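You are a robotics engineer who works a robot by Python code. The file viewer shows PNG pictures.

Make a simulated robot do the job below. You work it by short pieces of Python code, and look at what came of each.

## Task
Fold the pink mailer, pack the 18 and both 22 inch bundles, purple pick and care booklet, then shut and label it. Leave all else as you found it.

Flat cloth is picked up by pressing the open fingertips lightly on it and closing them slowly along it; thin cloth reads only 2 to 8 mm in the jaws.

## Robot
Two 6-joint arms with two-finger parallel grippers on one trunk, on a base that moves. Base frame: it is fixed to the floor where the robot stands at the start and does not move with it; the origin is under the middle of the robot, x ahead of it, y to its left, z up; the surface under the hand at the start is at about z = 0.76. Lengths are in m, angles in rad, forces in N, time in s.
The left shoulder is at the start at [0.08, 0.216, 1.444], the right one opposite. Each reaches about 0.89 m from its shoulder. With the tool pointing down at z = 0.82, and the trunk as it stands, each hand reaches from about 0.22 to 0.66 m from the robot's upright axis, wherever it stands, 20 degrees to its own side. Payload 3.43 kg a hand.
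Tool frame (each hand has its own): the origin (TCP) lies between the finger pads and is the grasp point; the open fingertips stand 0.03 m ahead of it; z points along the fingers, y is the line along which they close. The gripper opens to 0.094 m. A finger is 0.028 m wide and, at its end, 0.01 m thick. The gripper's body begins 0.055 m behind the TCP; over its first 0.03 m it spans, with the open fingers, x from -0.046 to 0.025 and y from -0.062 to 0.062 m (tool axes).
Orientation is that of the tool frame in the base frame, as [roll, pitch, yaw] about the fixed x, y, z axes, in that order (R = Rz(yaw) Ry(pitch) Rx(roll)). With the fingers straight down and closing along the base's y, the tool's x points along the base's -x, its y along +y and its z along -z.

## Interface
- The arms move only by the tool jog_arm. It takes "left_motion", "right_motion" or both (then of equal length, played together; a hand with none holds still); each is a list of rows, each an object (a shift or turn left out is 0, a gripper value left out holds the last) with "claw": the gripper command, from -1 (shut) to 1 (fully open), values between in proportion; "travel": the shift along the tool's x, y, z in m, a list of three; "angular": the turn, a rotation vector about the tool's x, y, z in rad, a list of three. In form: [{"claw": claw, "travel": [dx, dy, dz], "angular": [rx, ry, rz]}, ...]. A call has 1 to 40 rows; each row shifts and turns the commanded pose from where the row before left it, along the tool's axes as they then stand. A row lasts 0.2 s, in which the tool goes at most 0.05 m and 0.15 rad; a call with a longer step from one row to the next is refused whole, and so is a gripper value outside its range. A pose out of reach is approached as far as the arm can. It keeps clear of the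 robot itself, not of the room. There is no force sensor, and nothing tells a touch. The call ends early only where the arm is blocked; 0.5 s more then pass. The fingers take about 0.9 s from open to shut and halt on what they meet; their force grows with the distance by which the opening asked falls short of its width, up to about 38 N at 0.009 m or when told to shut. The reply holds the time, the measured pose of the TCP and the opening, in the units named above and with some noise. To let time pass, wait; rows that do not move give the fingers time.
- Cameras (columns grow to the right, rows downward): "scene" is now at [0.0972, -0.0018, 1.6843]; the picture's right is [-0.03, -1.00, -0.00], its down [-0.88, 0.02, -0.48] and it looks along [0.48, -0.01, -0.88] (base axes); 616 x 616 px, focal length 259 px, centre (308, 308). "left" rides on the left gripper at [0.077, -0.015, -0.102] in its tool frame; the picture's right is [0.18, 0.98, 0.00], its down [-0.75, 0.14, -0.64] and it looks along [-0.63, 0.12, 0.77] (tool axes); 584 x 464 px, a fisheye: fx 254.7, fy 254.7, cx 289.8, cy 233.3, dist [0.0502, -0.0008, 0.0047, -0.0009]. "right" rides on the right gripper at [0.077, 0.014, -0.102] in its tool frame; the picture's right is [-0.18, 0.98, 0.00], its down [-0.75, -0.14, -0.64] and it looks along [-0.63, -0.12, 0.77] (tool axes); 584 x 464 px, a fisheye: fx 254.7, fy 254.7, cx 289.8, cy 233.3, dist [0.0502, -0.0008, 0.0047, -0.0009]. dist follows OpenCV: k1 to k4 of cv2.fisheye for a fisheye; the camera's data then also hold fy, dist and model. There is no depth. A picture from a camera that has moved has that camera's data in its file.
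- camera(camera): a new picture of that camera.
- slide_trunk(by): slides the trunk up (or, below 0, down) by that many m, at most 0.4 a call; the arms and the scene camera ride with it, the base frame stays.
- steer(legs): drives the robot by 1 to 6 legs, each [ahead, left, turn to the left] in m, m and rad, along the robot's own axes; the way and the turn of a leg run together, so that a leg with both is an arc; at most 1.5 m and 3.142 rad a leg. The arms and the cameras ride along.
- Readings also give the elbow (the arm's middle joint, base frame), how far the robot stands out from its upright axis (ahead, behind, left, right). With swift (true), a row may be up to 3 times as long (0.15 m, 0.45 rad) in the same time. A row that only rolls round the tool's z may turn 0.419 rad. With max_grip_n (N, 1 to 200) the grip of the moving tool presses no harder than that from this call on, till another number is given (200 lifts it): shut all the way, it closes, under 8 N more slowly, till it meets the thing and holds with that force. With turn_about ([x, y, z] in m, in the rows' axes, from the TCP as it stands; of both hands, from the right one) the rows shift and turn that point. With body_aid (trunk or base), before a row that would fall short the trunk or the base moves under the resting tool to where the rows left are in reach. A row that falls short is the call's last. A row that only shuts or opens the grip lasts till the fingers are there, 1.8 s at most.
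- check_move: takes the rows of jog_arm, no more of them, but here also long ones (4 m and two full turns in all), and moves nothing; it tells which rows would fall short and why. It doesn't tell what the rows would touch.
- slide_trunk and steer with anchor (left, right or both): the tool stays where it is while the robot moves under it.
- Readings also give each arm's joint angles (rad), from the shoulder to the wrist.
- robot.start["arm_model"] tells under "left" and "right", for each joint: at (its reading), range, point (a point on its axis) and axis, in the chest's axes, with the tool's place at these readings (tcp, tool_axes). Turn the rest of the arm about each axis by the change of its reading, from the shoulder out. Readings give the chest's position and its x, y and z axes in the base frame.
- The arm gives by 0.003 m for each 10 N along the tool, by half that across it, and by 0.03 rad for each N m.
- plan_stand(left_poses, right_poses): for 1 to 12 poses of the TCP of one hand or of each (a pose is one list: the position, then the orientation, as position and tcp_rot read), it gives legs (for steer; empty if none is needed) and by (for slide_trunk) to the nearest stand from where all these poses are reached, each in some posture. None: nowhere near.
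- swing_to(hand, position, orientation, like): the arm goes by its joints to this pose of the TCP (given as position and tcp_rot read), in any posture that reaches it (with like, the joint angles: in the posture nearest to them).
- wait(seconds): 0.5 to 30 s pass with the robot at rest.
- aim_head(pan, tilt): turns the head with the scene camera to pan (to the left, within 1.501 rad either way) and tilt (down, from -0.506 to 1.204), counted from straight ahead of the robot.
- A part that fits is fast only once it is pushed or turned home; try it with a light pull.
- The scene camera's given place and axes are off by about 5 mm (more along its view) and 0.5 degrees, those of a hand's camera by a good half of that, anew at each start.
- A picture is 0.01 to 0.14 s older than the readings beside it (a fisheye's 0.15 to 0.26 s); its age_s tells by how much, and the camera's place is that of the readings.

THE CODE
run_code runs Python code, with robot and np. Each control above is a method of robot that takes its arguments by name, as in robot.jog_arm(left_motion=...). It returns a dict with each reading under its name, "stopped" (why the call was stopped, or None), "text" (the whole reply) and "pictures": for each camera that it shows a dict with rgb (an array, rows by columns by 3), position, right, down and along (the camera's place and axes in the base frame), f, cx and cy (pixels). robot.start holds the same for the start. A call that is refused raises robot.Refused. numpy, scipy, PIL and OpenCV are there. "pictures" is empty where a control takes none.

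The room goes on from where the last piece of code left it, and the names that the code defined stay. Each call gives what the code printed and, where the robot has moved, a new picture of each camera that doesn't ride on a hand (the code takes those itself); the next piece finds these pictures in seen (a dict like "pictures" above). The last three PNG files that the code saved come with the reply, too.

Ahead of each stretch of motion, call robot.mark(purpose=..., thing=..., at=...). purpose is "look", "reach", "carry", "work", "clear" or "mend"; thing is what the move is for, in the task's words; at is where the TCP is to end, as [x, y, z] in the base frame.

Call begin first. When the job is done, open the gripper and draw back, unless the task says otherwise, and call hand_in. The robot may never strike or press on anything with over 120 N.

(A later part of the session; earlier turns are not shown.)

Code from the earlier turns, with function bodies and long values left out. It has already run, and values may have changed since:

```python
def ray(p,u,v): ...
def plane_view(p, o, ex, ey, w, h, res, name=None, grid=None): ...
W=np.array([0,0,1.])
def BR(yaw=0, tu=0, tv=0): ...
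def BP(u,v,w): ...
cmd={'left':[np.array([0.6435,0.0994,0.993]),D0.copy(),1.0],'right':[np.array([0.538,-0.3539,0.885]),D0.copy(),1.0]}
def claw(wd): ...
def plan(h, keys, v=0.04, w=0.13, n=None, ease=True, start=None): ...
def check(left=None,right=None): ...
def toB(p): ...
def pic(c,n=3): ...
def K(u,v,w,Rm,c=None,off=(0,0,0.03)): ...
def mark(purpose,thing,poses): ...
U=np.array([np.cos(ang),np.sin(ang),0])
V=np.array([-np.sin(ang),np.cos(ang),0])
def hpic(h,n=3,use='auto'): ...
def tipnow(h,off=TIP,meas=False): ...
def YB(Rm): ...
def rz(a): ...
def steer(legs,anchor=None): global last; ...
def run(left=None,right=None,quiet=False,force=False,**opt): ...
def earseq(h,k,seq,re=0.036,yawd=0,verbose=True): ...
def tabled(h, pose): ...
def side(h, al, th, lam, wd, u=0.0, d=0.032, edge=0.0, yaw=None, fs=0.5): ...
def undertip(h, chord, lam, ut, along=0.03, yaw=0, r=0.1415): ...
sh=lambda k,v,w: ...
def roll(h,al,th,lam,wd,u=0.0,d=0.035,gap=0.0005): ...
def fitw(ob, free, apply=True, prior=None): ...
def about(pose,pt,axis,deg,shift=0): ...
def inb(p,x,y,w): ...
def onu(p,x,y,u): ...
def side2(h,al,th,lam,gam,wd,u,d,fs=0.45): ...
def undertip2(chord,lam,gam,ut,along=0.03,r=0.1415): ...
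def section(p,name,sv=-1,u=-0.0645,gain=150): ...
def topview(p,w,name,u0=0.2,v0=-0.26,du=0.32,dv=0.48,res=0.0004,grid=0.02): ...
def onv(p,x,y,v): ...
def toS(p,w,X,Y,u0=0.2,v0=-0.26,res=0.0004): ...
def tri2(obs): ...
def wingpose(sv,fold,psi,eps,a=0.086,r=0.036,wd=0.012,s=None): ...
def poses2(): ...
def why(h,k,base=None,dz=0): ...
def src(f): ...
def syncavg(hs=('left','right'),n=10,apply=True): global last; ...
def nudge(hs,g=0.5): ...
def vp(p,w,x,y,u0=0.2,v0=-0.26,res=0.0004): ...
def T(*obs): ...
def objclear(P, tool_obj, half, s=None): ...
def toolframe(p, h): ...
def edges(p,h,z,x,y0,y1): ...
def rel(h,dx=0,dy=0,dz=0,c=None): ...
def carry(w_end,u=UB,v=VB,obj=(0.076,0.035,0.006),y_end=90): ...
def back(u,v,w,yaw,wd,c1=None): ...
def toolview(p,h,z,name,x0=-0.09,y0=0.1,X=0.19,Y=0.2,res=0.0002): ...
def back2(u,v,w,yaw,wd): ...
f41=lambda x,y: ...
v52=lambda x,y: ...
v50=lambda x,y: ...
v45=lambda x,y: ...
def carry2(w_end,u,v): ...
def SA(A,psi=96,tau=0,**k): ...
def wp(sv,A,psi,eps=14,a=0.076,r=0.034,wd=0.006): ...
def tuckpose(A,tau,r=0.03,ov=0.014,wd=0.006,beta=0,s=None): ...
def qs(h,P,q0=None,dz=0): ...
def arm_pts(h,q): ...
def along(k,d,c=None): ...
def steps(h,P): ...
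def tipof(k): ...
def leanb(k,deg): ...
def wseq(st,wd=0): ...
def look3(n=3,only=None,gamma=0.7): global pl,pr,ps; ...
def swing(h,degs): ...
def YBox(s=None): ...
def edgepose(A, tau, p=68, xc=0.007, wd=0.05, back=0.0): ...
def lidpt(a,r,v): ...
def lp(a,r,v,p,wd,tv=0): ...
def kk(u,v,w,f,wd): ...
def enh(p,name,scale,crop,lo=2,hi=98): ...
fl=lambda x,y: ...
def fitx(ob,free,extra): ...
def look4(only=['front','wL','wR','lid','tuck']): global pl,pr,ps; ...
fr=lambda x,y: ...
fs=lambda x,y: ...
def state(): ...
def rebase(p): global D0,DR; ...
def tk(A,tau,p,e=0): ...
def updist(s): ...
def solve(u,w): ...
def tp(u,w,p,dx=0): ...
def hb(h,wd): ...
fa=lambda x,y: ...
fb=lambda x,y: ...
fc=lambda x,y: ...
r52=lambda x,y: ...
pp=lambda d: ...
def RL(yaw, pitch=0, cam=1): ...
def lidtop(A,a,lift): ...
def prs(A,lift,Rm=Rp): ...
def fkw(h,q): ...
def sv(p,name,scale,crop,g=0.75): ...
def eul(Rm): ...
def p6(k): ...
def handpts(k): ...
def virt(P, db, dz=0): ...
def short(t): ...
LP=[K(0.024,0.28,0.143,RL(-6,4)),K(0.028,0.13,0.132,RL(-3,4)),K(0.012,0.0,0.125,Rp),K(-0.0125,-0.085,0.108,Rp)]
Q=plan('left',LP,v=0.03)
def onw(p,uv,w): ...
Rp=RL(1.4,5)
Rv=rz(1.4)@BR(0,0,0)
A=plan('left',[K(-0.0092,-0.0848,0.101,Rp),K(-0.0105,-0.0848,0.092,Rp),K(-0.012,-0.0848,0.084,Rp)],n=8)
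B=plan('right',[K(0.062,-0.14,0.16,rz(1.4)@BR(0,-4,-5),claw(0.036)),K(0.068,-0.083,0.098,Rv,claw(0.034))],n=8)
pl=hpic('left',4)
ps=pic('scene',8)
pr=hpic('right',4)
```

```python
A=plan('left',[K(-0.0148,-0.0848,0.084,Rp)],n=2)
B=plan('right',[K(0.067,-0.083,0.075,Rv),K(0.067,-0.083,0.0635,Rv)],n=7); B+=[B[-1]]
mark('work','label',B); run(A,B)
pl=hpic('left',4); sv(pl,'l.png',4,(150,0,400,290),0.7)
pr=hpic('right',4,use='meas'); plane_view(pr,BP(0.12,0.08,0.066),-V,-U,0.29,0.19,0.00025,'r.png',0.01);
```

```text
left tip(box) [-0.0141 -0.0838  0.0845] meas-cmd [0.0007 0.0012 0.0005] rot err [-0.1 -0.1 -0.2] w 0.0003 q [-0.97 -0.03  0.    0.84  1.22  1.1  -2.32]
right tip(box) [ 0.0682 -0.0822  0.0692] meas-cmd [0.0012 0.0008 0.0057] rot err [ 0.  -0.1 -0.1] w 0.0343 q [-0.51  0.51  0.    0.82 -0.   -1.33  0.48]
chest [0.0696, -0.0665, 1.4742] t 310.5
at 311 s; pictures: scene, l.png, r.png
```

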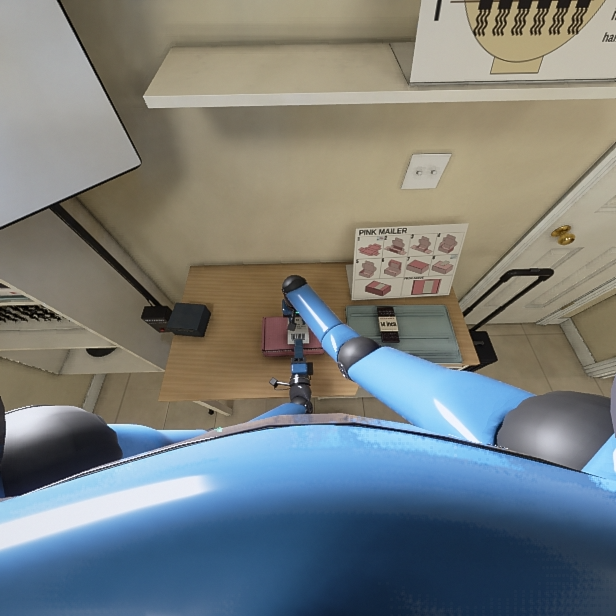

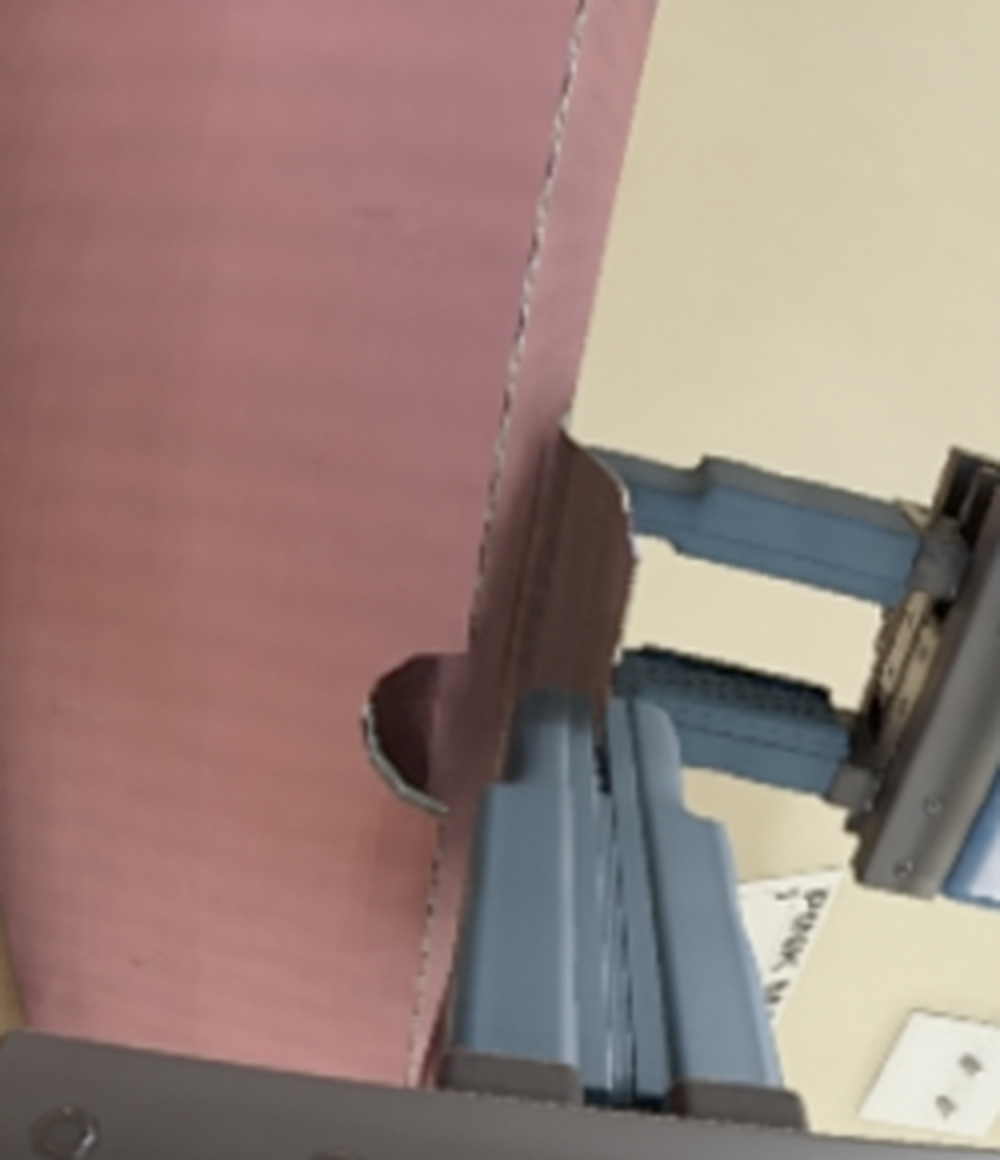

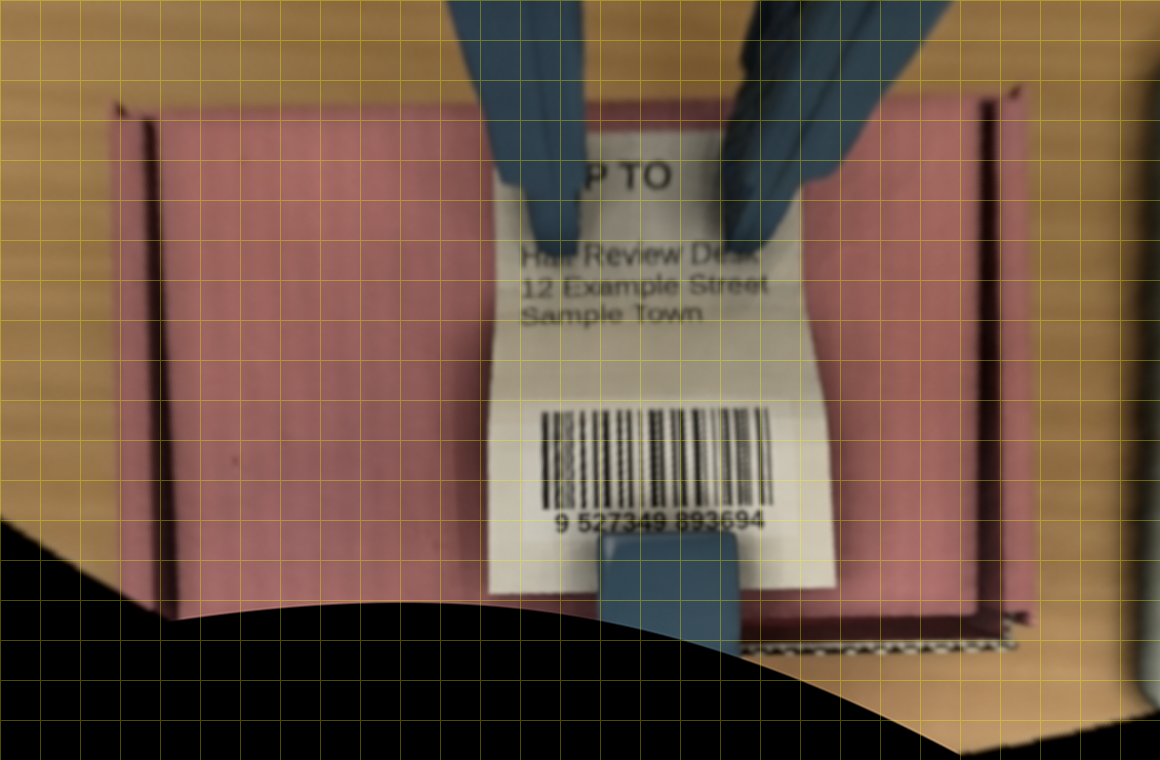

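```python
c8=claw(0.009)
A=[K(-0.0148,-0.0848,0.0855,Rp,c8),K(-0.0148,-0.0848,0.087,Rp,c8),K(-0.0148,-0.0848,0.087,Rp,c8)]
A+=plan('left',[K(-0.046,-0.0855,0.0875,Rp,c8)],v=0.009,start=A[-1])
print(check(A,None),len(A))
mark('clear','label',A); run(A,None)
pl=hpic('left',4); sv(pl,'l.png',4,(150,0,400,290),0.7)
pr=hpic('right',4,use='meas'); plane_view(pr,BP(0.12,0.08,0.066),-V,-U,0.29,0.19,0.00025,'r.png',0.01);
```

```text
left hand would fall short: row 8 (row 8: the arm would meet the robot's body; short by 0.003 m and 0.0 rad; no clear posture reaches the last pose from here; it does with the base 0.0 m ahead and -0.1 to the left; it does with the tool turned by [-0.035, 0.262, 0.0] rad about the base axes; with body_aid the robot looks for a place from which the rows are in reach) 8
Traceback (most recent call last):
  File "code223", line 5, in <module>
    mark('clear','label',A); run(A,None)
                             ~~~^^^^^^^^
  File "code77", line 4, in run
    if 'fall short' in t and not force: raise RuntimeError(t)
                                        ^^^^^^^^^^^^^^^^^^^^^
RuntimeError: left hand would fall short: row 8 (row 8: the arm would meet the robot's body; short by 0.003 m and 0.0 rad; no clear posture reaches the last pose from here; it does with the base 0.0 m ahead and -0.1 to the left; it does with the tool turned by [-0.035, 0.262, 0.0] rad about the base axes; with body_aid the robot looks for a place from which the rows are in reach)
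at 311 s; pictures: scene
```

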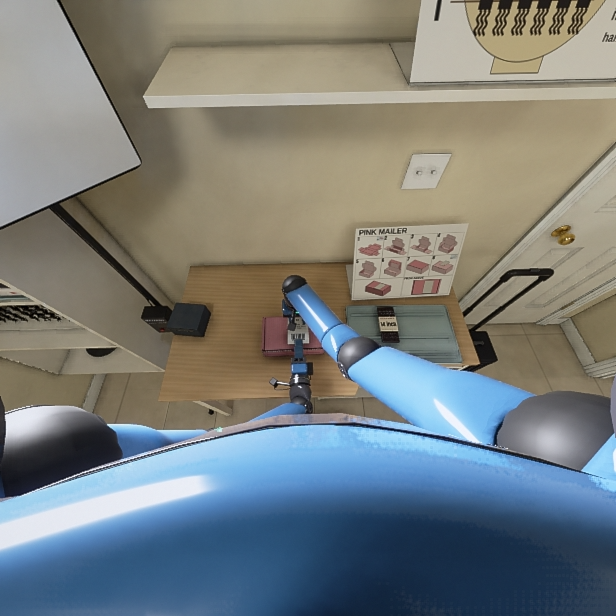

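```python
A0=[K(-0.0148,-0.0848,0.0855,Rp,c8),K(-0.0148,-0.0848,0.087,Rp,c8),K(-0.0148,-0.0848,0.087,Rp,c8)]
for yw,ue in ((1.4,-0.038),(-2,-0.04),(-4,-0.04)):
    A=A0+plan('left',[K(-0.03,-0.085,0.087,RL((1.4+yw)/2,5),c8),K(ue,-0.085,0.087,RL(yw,5),c8)],v=0.008,start=A0[-1])
    for y2,p2 in ((-10,5),(-20,5),(-20,0),(-30,5)):
        Z=plan('left',[K(ue,-0.03,0.088,RL(y2/2,p2),c8),K(ue+0.003,0.05,0.092,RL(y2,p2),claw(0.03)),K(-0.03,0.14,0.10,RL(y2,p2),claw(0.05))],v=0.03,start=A[-1])
        print(yw,ue,y2,p2,len(A),len(Z),short(check(A+Z,None)))
```

```text
1.4 -0.038 -10 5 8 10 17, 18 B
1.4 -0.038 -20 5 8 10 ok
1.4 -0.038 -20 0 8 10 ok
1.4 -0.038 -30 5 8 10 ok
-2 -0.04 -10 5 8 10 17, 18 B
-2 -0.04 -20 5 8 10 ok
-2 -0.04 -20 0 8 10 ok
-2 -0.04 -30 5 8 10 ok
-4 -0.04 -10 5 8 10 17, 18 B
-4 -0.04 -20 5 8 10 ok
-4 -0.04 -20 0 8 10 ok
-4 -0.04 -30 5 8 10 ok
at 311 s; pictures: scene
```

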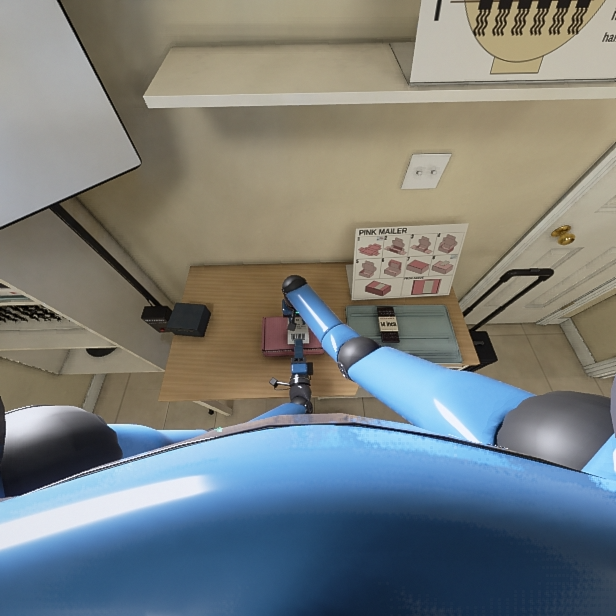

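```python
yw,ue=-2,-0.04
A=A0+plan('left',[K(-0.03,-0.085,0.087,RL((1.4+yw)/2,5),c8),K(ue,-0.085,0.087,RL(yw,5),c8)],v=0.008,start=A0[-1])
mark('clear','label',A); run(A,None)
pl=hpic('left',4); sv(pl,'l.png',4,(150,0,400,290),0.7)
pr=hpic('right',4,use='meas'); plane_view(pr,BP(0.12,0.08,0.066),-V,-U,0.29,0.19,0.00025,'r.png',0.01);
```

```text
left tip(box) [-0.0384 -0.0856  0.0863] meas-cmd [ 0.0016 -0.0007 -0.0008] rot err [ 0.2 -0.2  0. ] w 0.0084 q [-1.04 -0.11  0.    0.94  1.23  1.1  -2.34]
right tip(box) [ 0.0685 -0.0822  0.069 ] meas-cmd [0.0013 0.0008 0.0055] rot err [ 0.  -0.4 -0.1] w 0.0343 q [-0.51  0.51  0.    0.82 -0.   -1.33  0.48]
chest [0.0694, -0.0665, 1.474] t 313.0
at 313 s; pictures: scene, l.png, r.png
```

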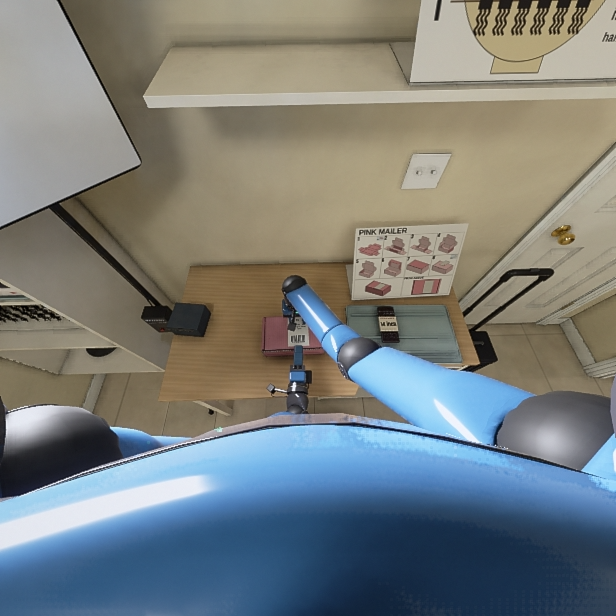

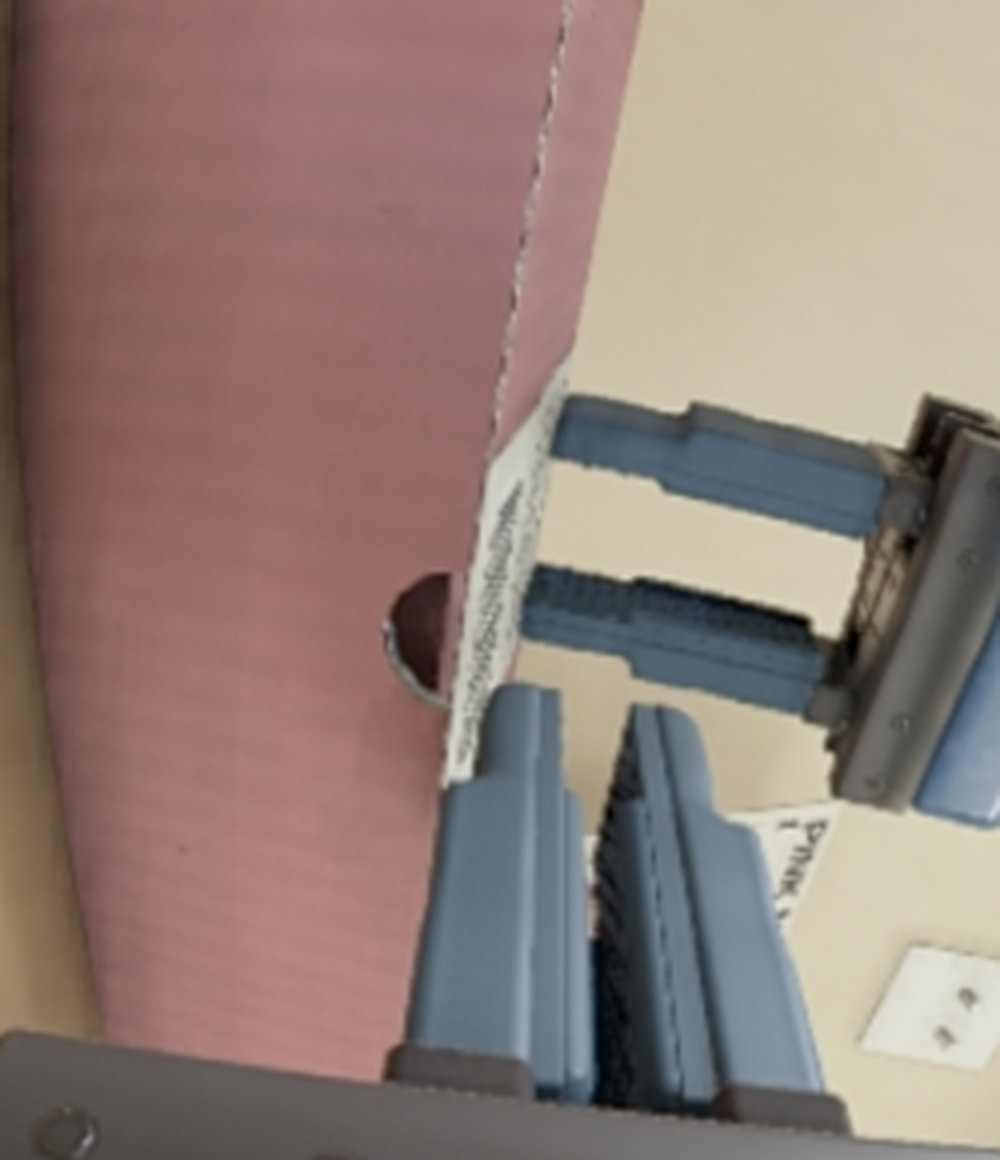

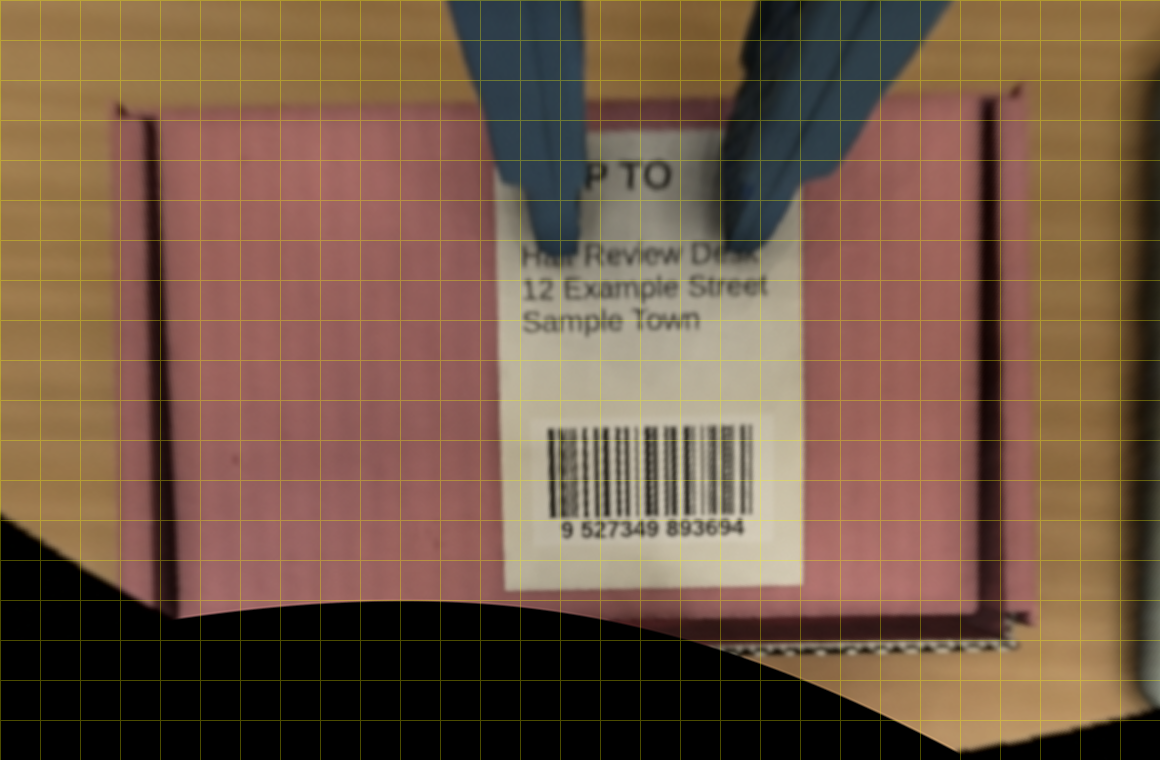

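```python
Z=plan('left',[K(ue,-0.03,0.09,RL(-10,5),c8),K(ue+0.003,0.05,0.095,RL(-22,5),claw(0.04)),K(-0.03,0.15,0.105,RL(-26,5),claw(0.07))],v=0.03)
def dab(u0,u1):
    v0=-0.083-(0.067-u0)*0.024; v1=-0.083-(0.067-u1)*0.024; c=cmd['right'][2]
    return [K(u0,v0,0.070,Rv,c),K(u0-0.004,v0,0.078,Rv,c),K((u0+u1)/2,(v0+v1)/2,0.081,Rv,c),K(u1+0.003,v1,0.078,Rv,c),K(u1,v1,0.072,Rv,c),K(u1,v1,0.067,Rv,c),K(u1,v1,0.0638,Rv,c),K(u1,v1,0.0638,Rv,c),K(u1,v1,0.0638,Rv,c)]
B1=dab(0.067,0.030); B2=dab(0.030,-0.009)
print(len(Z),check(Z,B1+B2))
Z=plan('left',[K(ue,-0.03,0.09,RL(-10,5),c8),K(ue+0.003,0.05,0.095,RL(-22,5),claw(0.04)),K(-0.03,0.15,0.105,RL(-26,5),claw(0.07))],n=12)
mark('work','label',B1+B2); run(Z,B1+B2)
pl=hpic('left',4); sv(pl,'l.png',2,None,0.7)
pr=hpic('right',4,use='meas'); sv(pr,'r.png',2,None,0.7)
```

```text
10 every row is in reach
left tip(box) [-0.0302  0.1484  0.11  ] meas-cmd [-0.0001 -0.0014  0.0044] rot err [-0.3 -0.9 -0.4] w 0.068 q [ 0.84 -0.15  0.    1.05 -1.45  1.32 -0.64]
right tip(box) [-0.0082 -0.0866  0.0708] meas-cmd [ 0.0007 -0.002   0.007 ] rot err [ 0.5 -0.2 -0.1] w 0.0338 q [-0.59  0.26  0.    1.2   0.   -1.47  0.56]
chest [0.0679, -0.0676, 1.474] t 316.9
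at 317 s; pictures: scene, l.png, r.png
```

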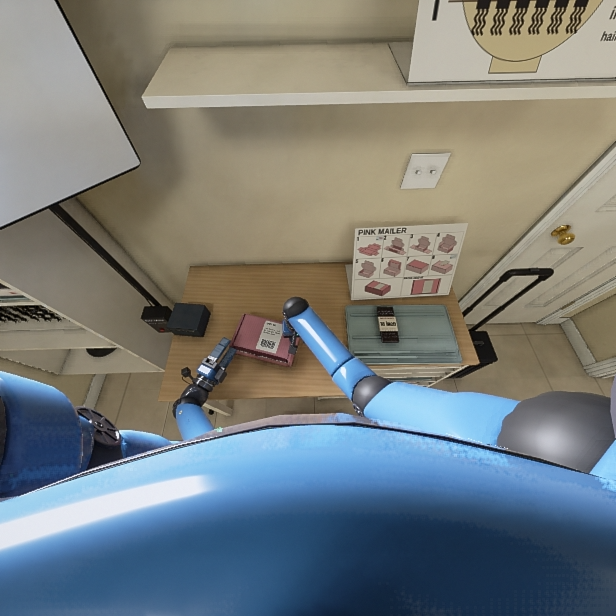

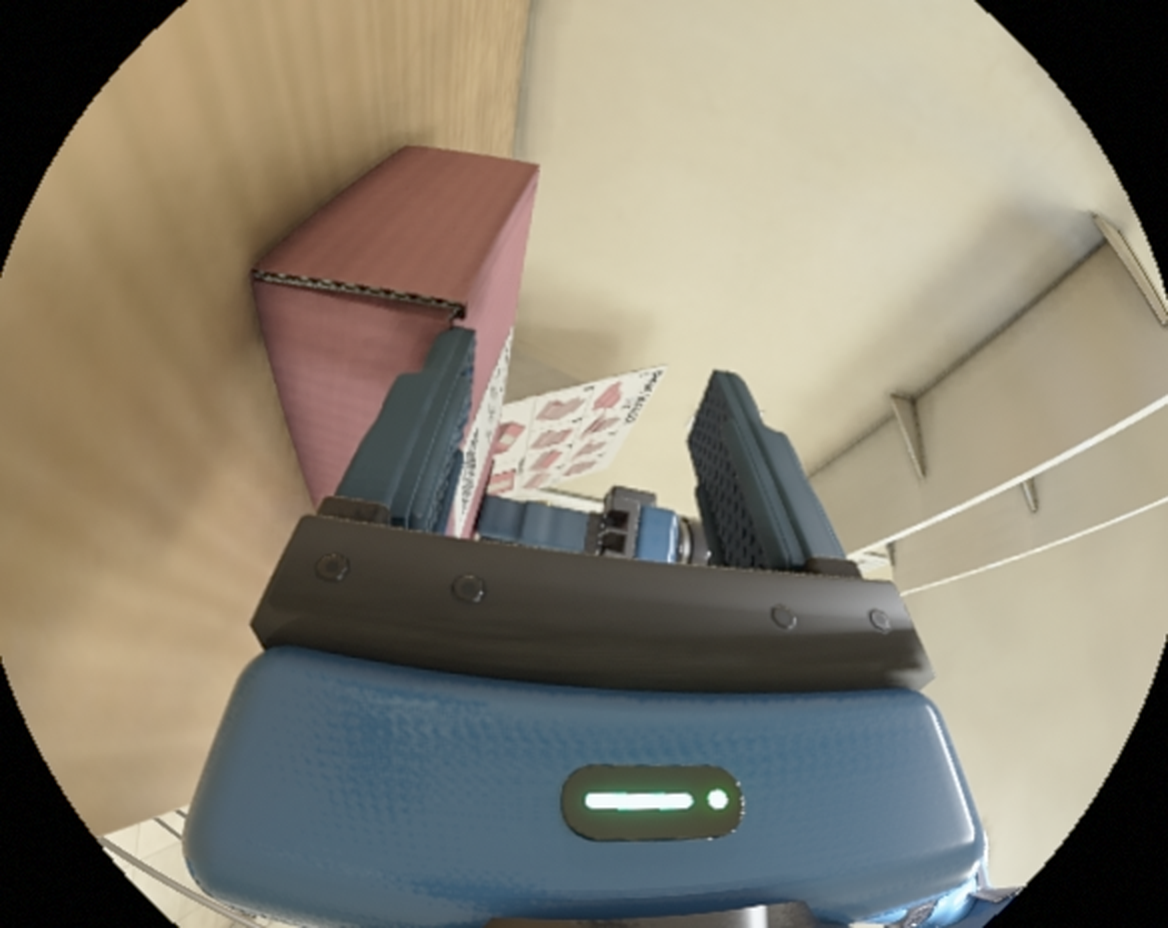

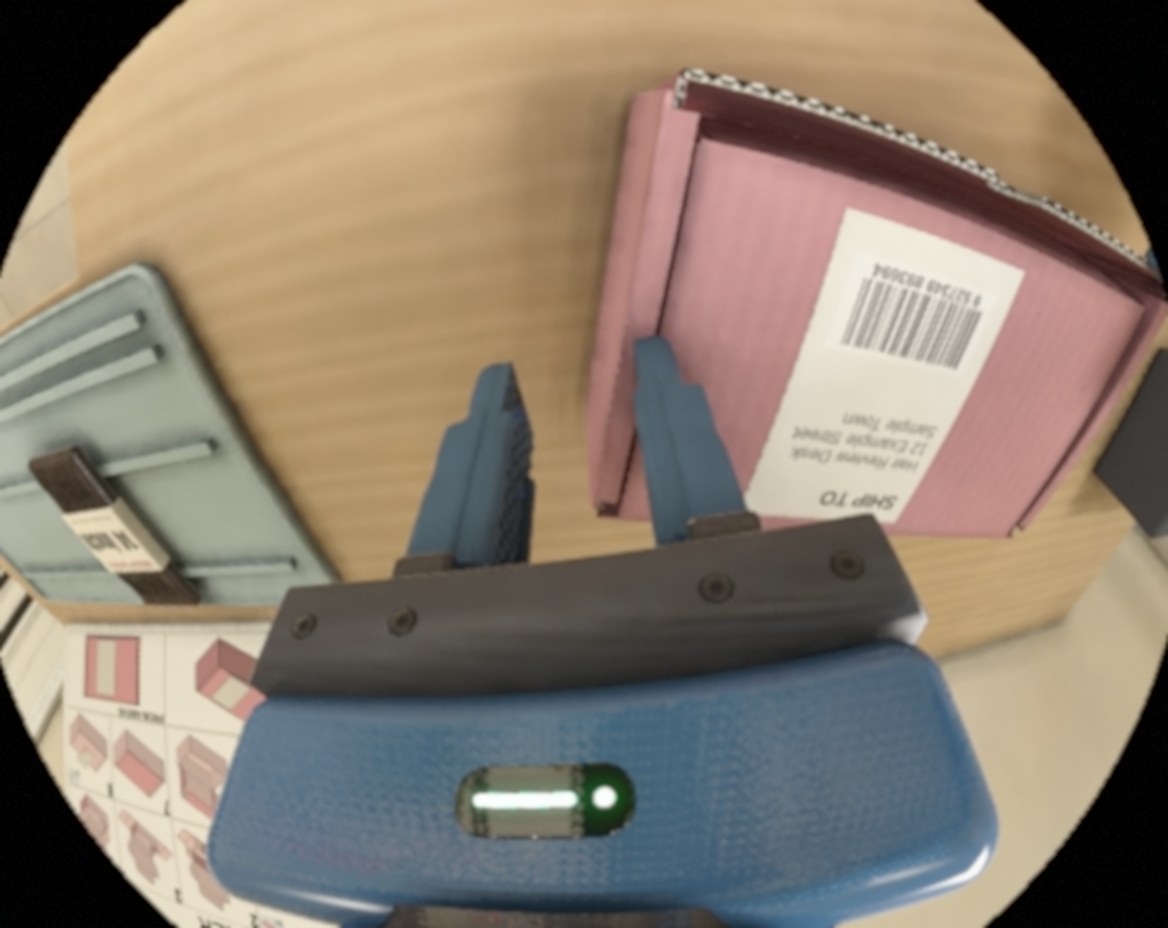

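```python
ps=pic('scene',8); sv(ps,'s0.png',10,(205,290,315,390),0.8)
plane_view(pr,BP(0.14,0.2,0.066),-V,-U,0.33,0.26,0.0003,'r.png',0.01)
sv(pl,'l.png',5,(110,60,290,280),0.7)
print(toB(pr['position']))
```

```text
[-0.08655329 -0.07494707  0.20083419]
at 317 s; pictures: s0.png, r.png, l.png
```

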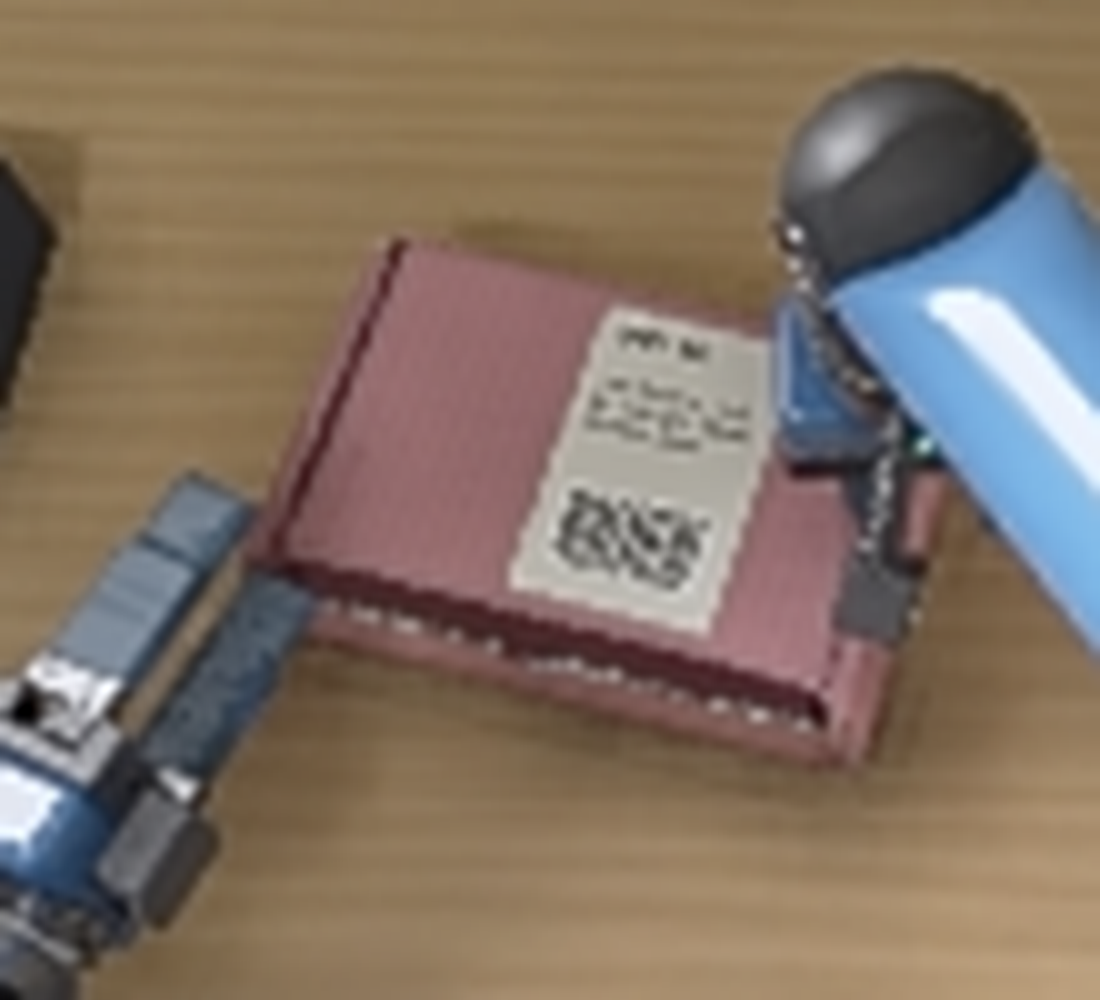

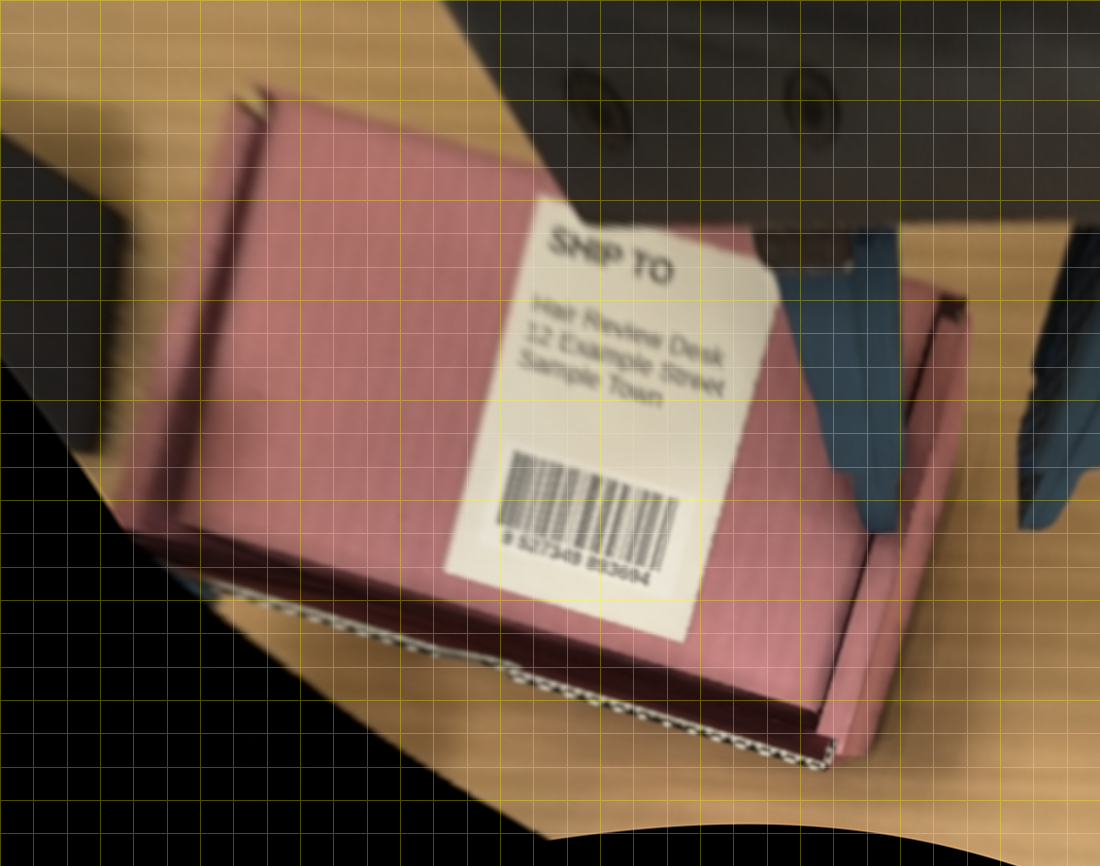

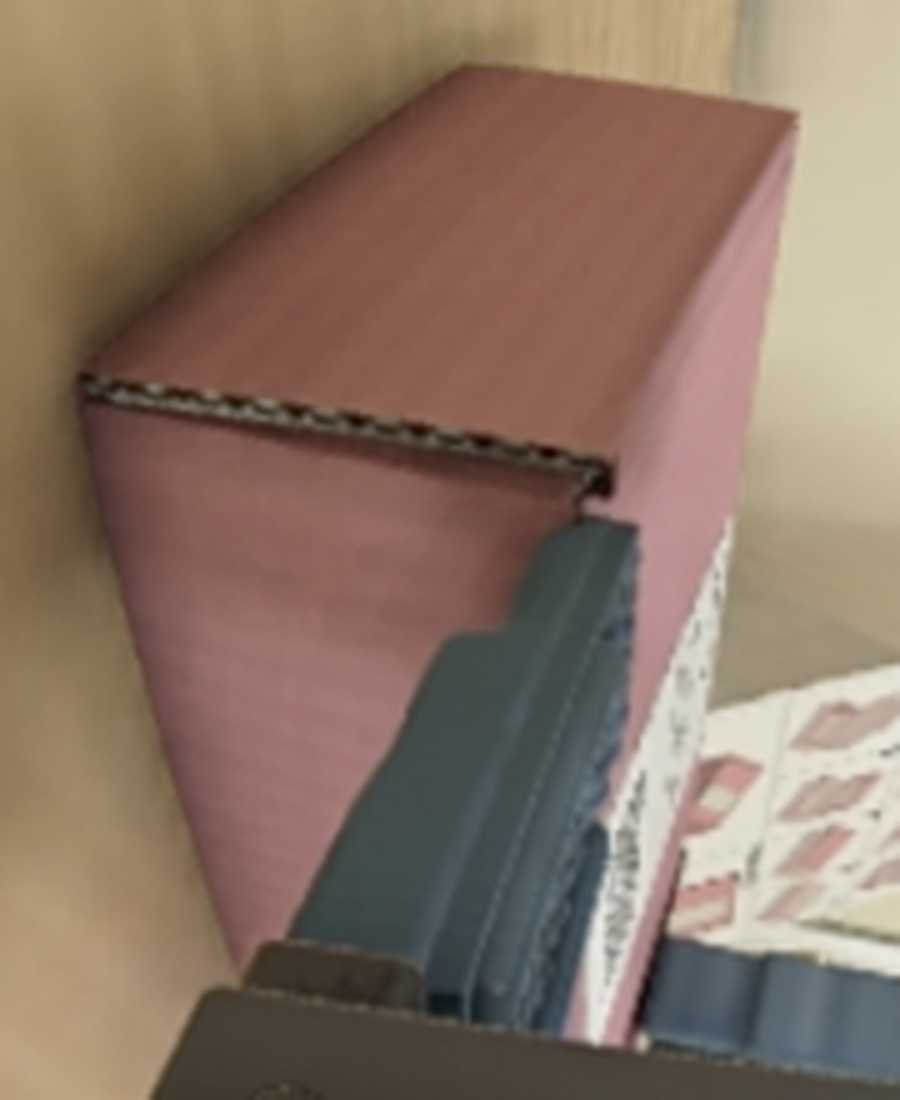

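```python
tl=toB(tipnow('left')); trr=toB(tipnow('right'))
Rl=cmd['left'][1]; Rv2=rz(-16)@BR(0,0,0)
A=plan('left',[K(tl[0],tl[1],tl[2]+0.015,Rl,claw(0.05)),K(tl[0],tl[1]+0.005,tl[2]+0.022,Rl,claw(0.02))],n=8)
B=plan('right',[K(trr[0],trr[1],0.09,Rv),K(0.005,-0.03,0.115,rz(-8)@BR(0,0,0)),K(0.02,0.012,0.12,Rv2)],n=8)
print(check(A,B),steps('left',A),steps('right',B))
print([np.round(toB(k[0]+0.03*k[1][:,2]),3) for k in B])
print([np.round(x,3) for x in handpts(A[-1])]); print([np.round(x,3) for x in handpts(B[-1])])
```

```text
every row is in reach (np.float64(0.004), 0.0) (np.float64(0.021), 0.063)
[array([-0.009, -0.085,  0.072]), array([-0.009, -0.085,  0.09 ]), array([-0.006, -0.071,  0.103]), array([-0.001, -0.052,  0.11 ]), array([ 0.004, -0.032,  0.115]), array([ 0.011, -0.012,  0.118]), array([0.017, 0.004, 0.12 ]), array([0.02 , 0.012, 0.12 ])]
[array([-0.028,  0.155,  0.152]), array([-0.033,  0.155,  0.102]), array([-0.09 ,  0.215,  0.195]), array([-0.101,  0.215,  0.071]), array([-0.121,  0.151,  0.197]), array([-0.132,  0.151,  0.074]), array([-0.105,  0.302,  0.118])]
[array([0.027, 0.036, 0.12 ]), array([ 0.013, -0.012,  0.12 ]), array([0.013, 0.078, 0.205]), array([-0.021, -0.041,  0.205]), array([0.081, 0.059, 0.205]), array([ 0.047, -0.06 ,  0.205]), array([-0.08 ,  0.025,  0.25 ])]
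at 317 s; pictures: scene
```

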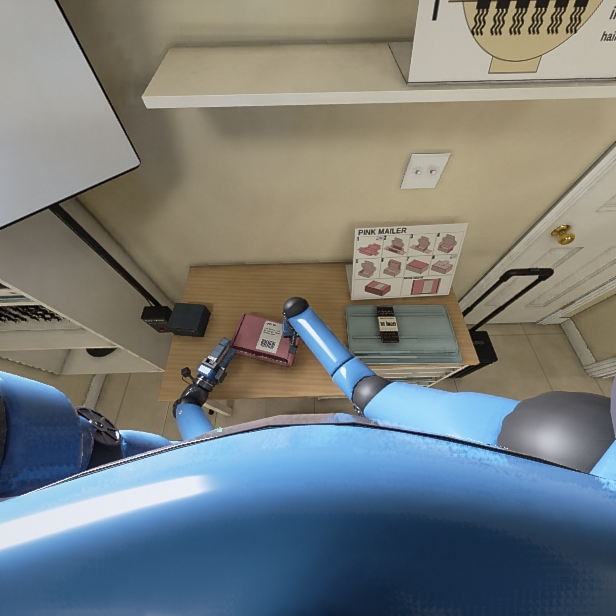

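```python
mark('mend','pink mailer',B); run(A,B)
pl=hpic('left',4); pr=hpic('right',4); ps=pic('scene',8)
sv(ps,'s0.png',10,(205,290,315,390),0.8)
plane_view(pr,BP(0.14,0.2,0.066),-V,-U,0.33,0.26,0.0003,'r.png',0.01)
sv(pl,'l.png',5,(90,50,290,280),0.7)
```

```text
left tip(box) [-0.0301  0.1557  0.1272] meas-cmd [0.0005 0.0005 0.0003] rot err [ 0.2  0.1 -0.1] w 0.0197 q [ 0.86 -0.21  0.    1.2  -1.5   1.31 -0.54]
right tip(box) [0.0215 0.0117 0.1192] meas-cmd [ 0.0014 -0.0003 -0.0008] rot err [ 0.1 -0.1  0. ] w 0.0343 q [-0.71  0.51  0.    0.98  0.   -1.49  0.99]
chest [0.0711, -0.066, 1.4739] t 319.7
at 320 s; pictures: scene, s0.png, r.png, l.png
```

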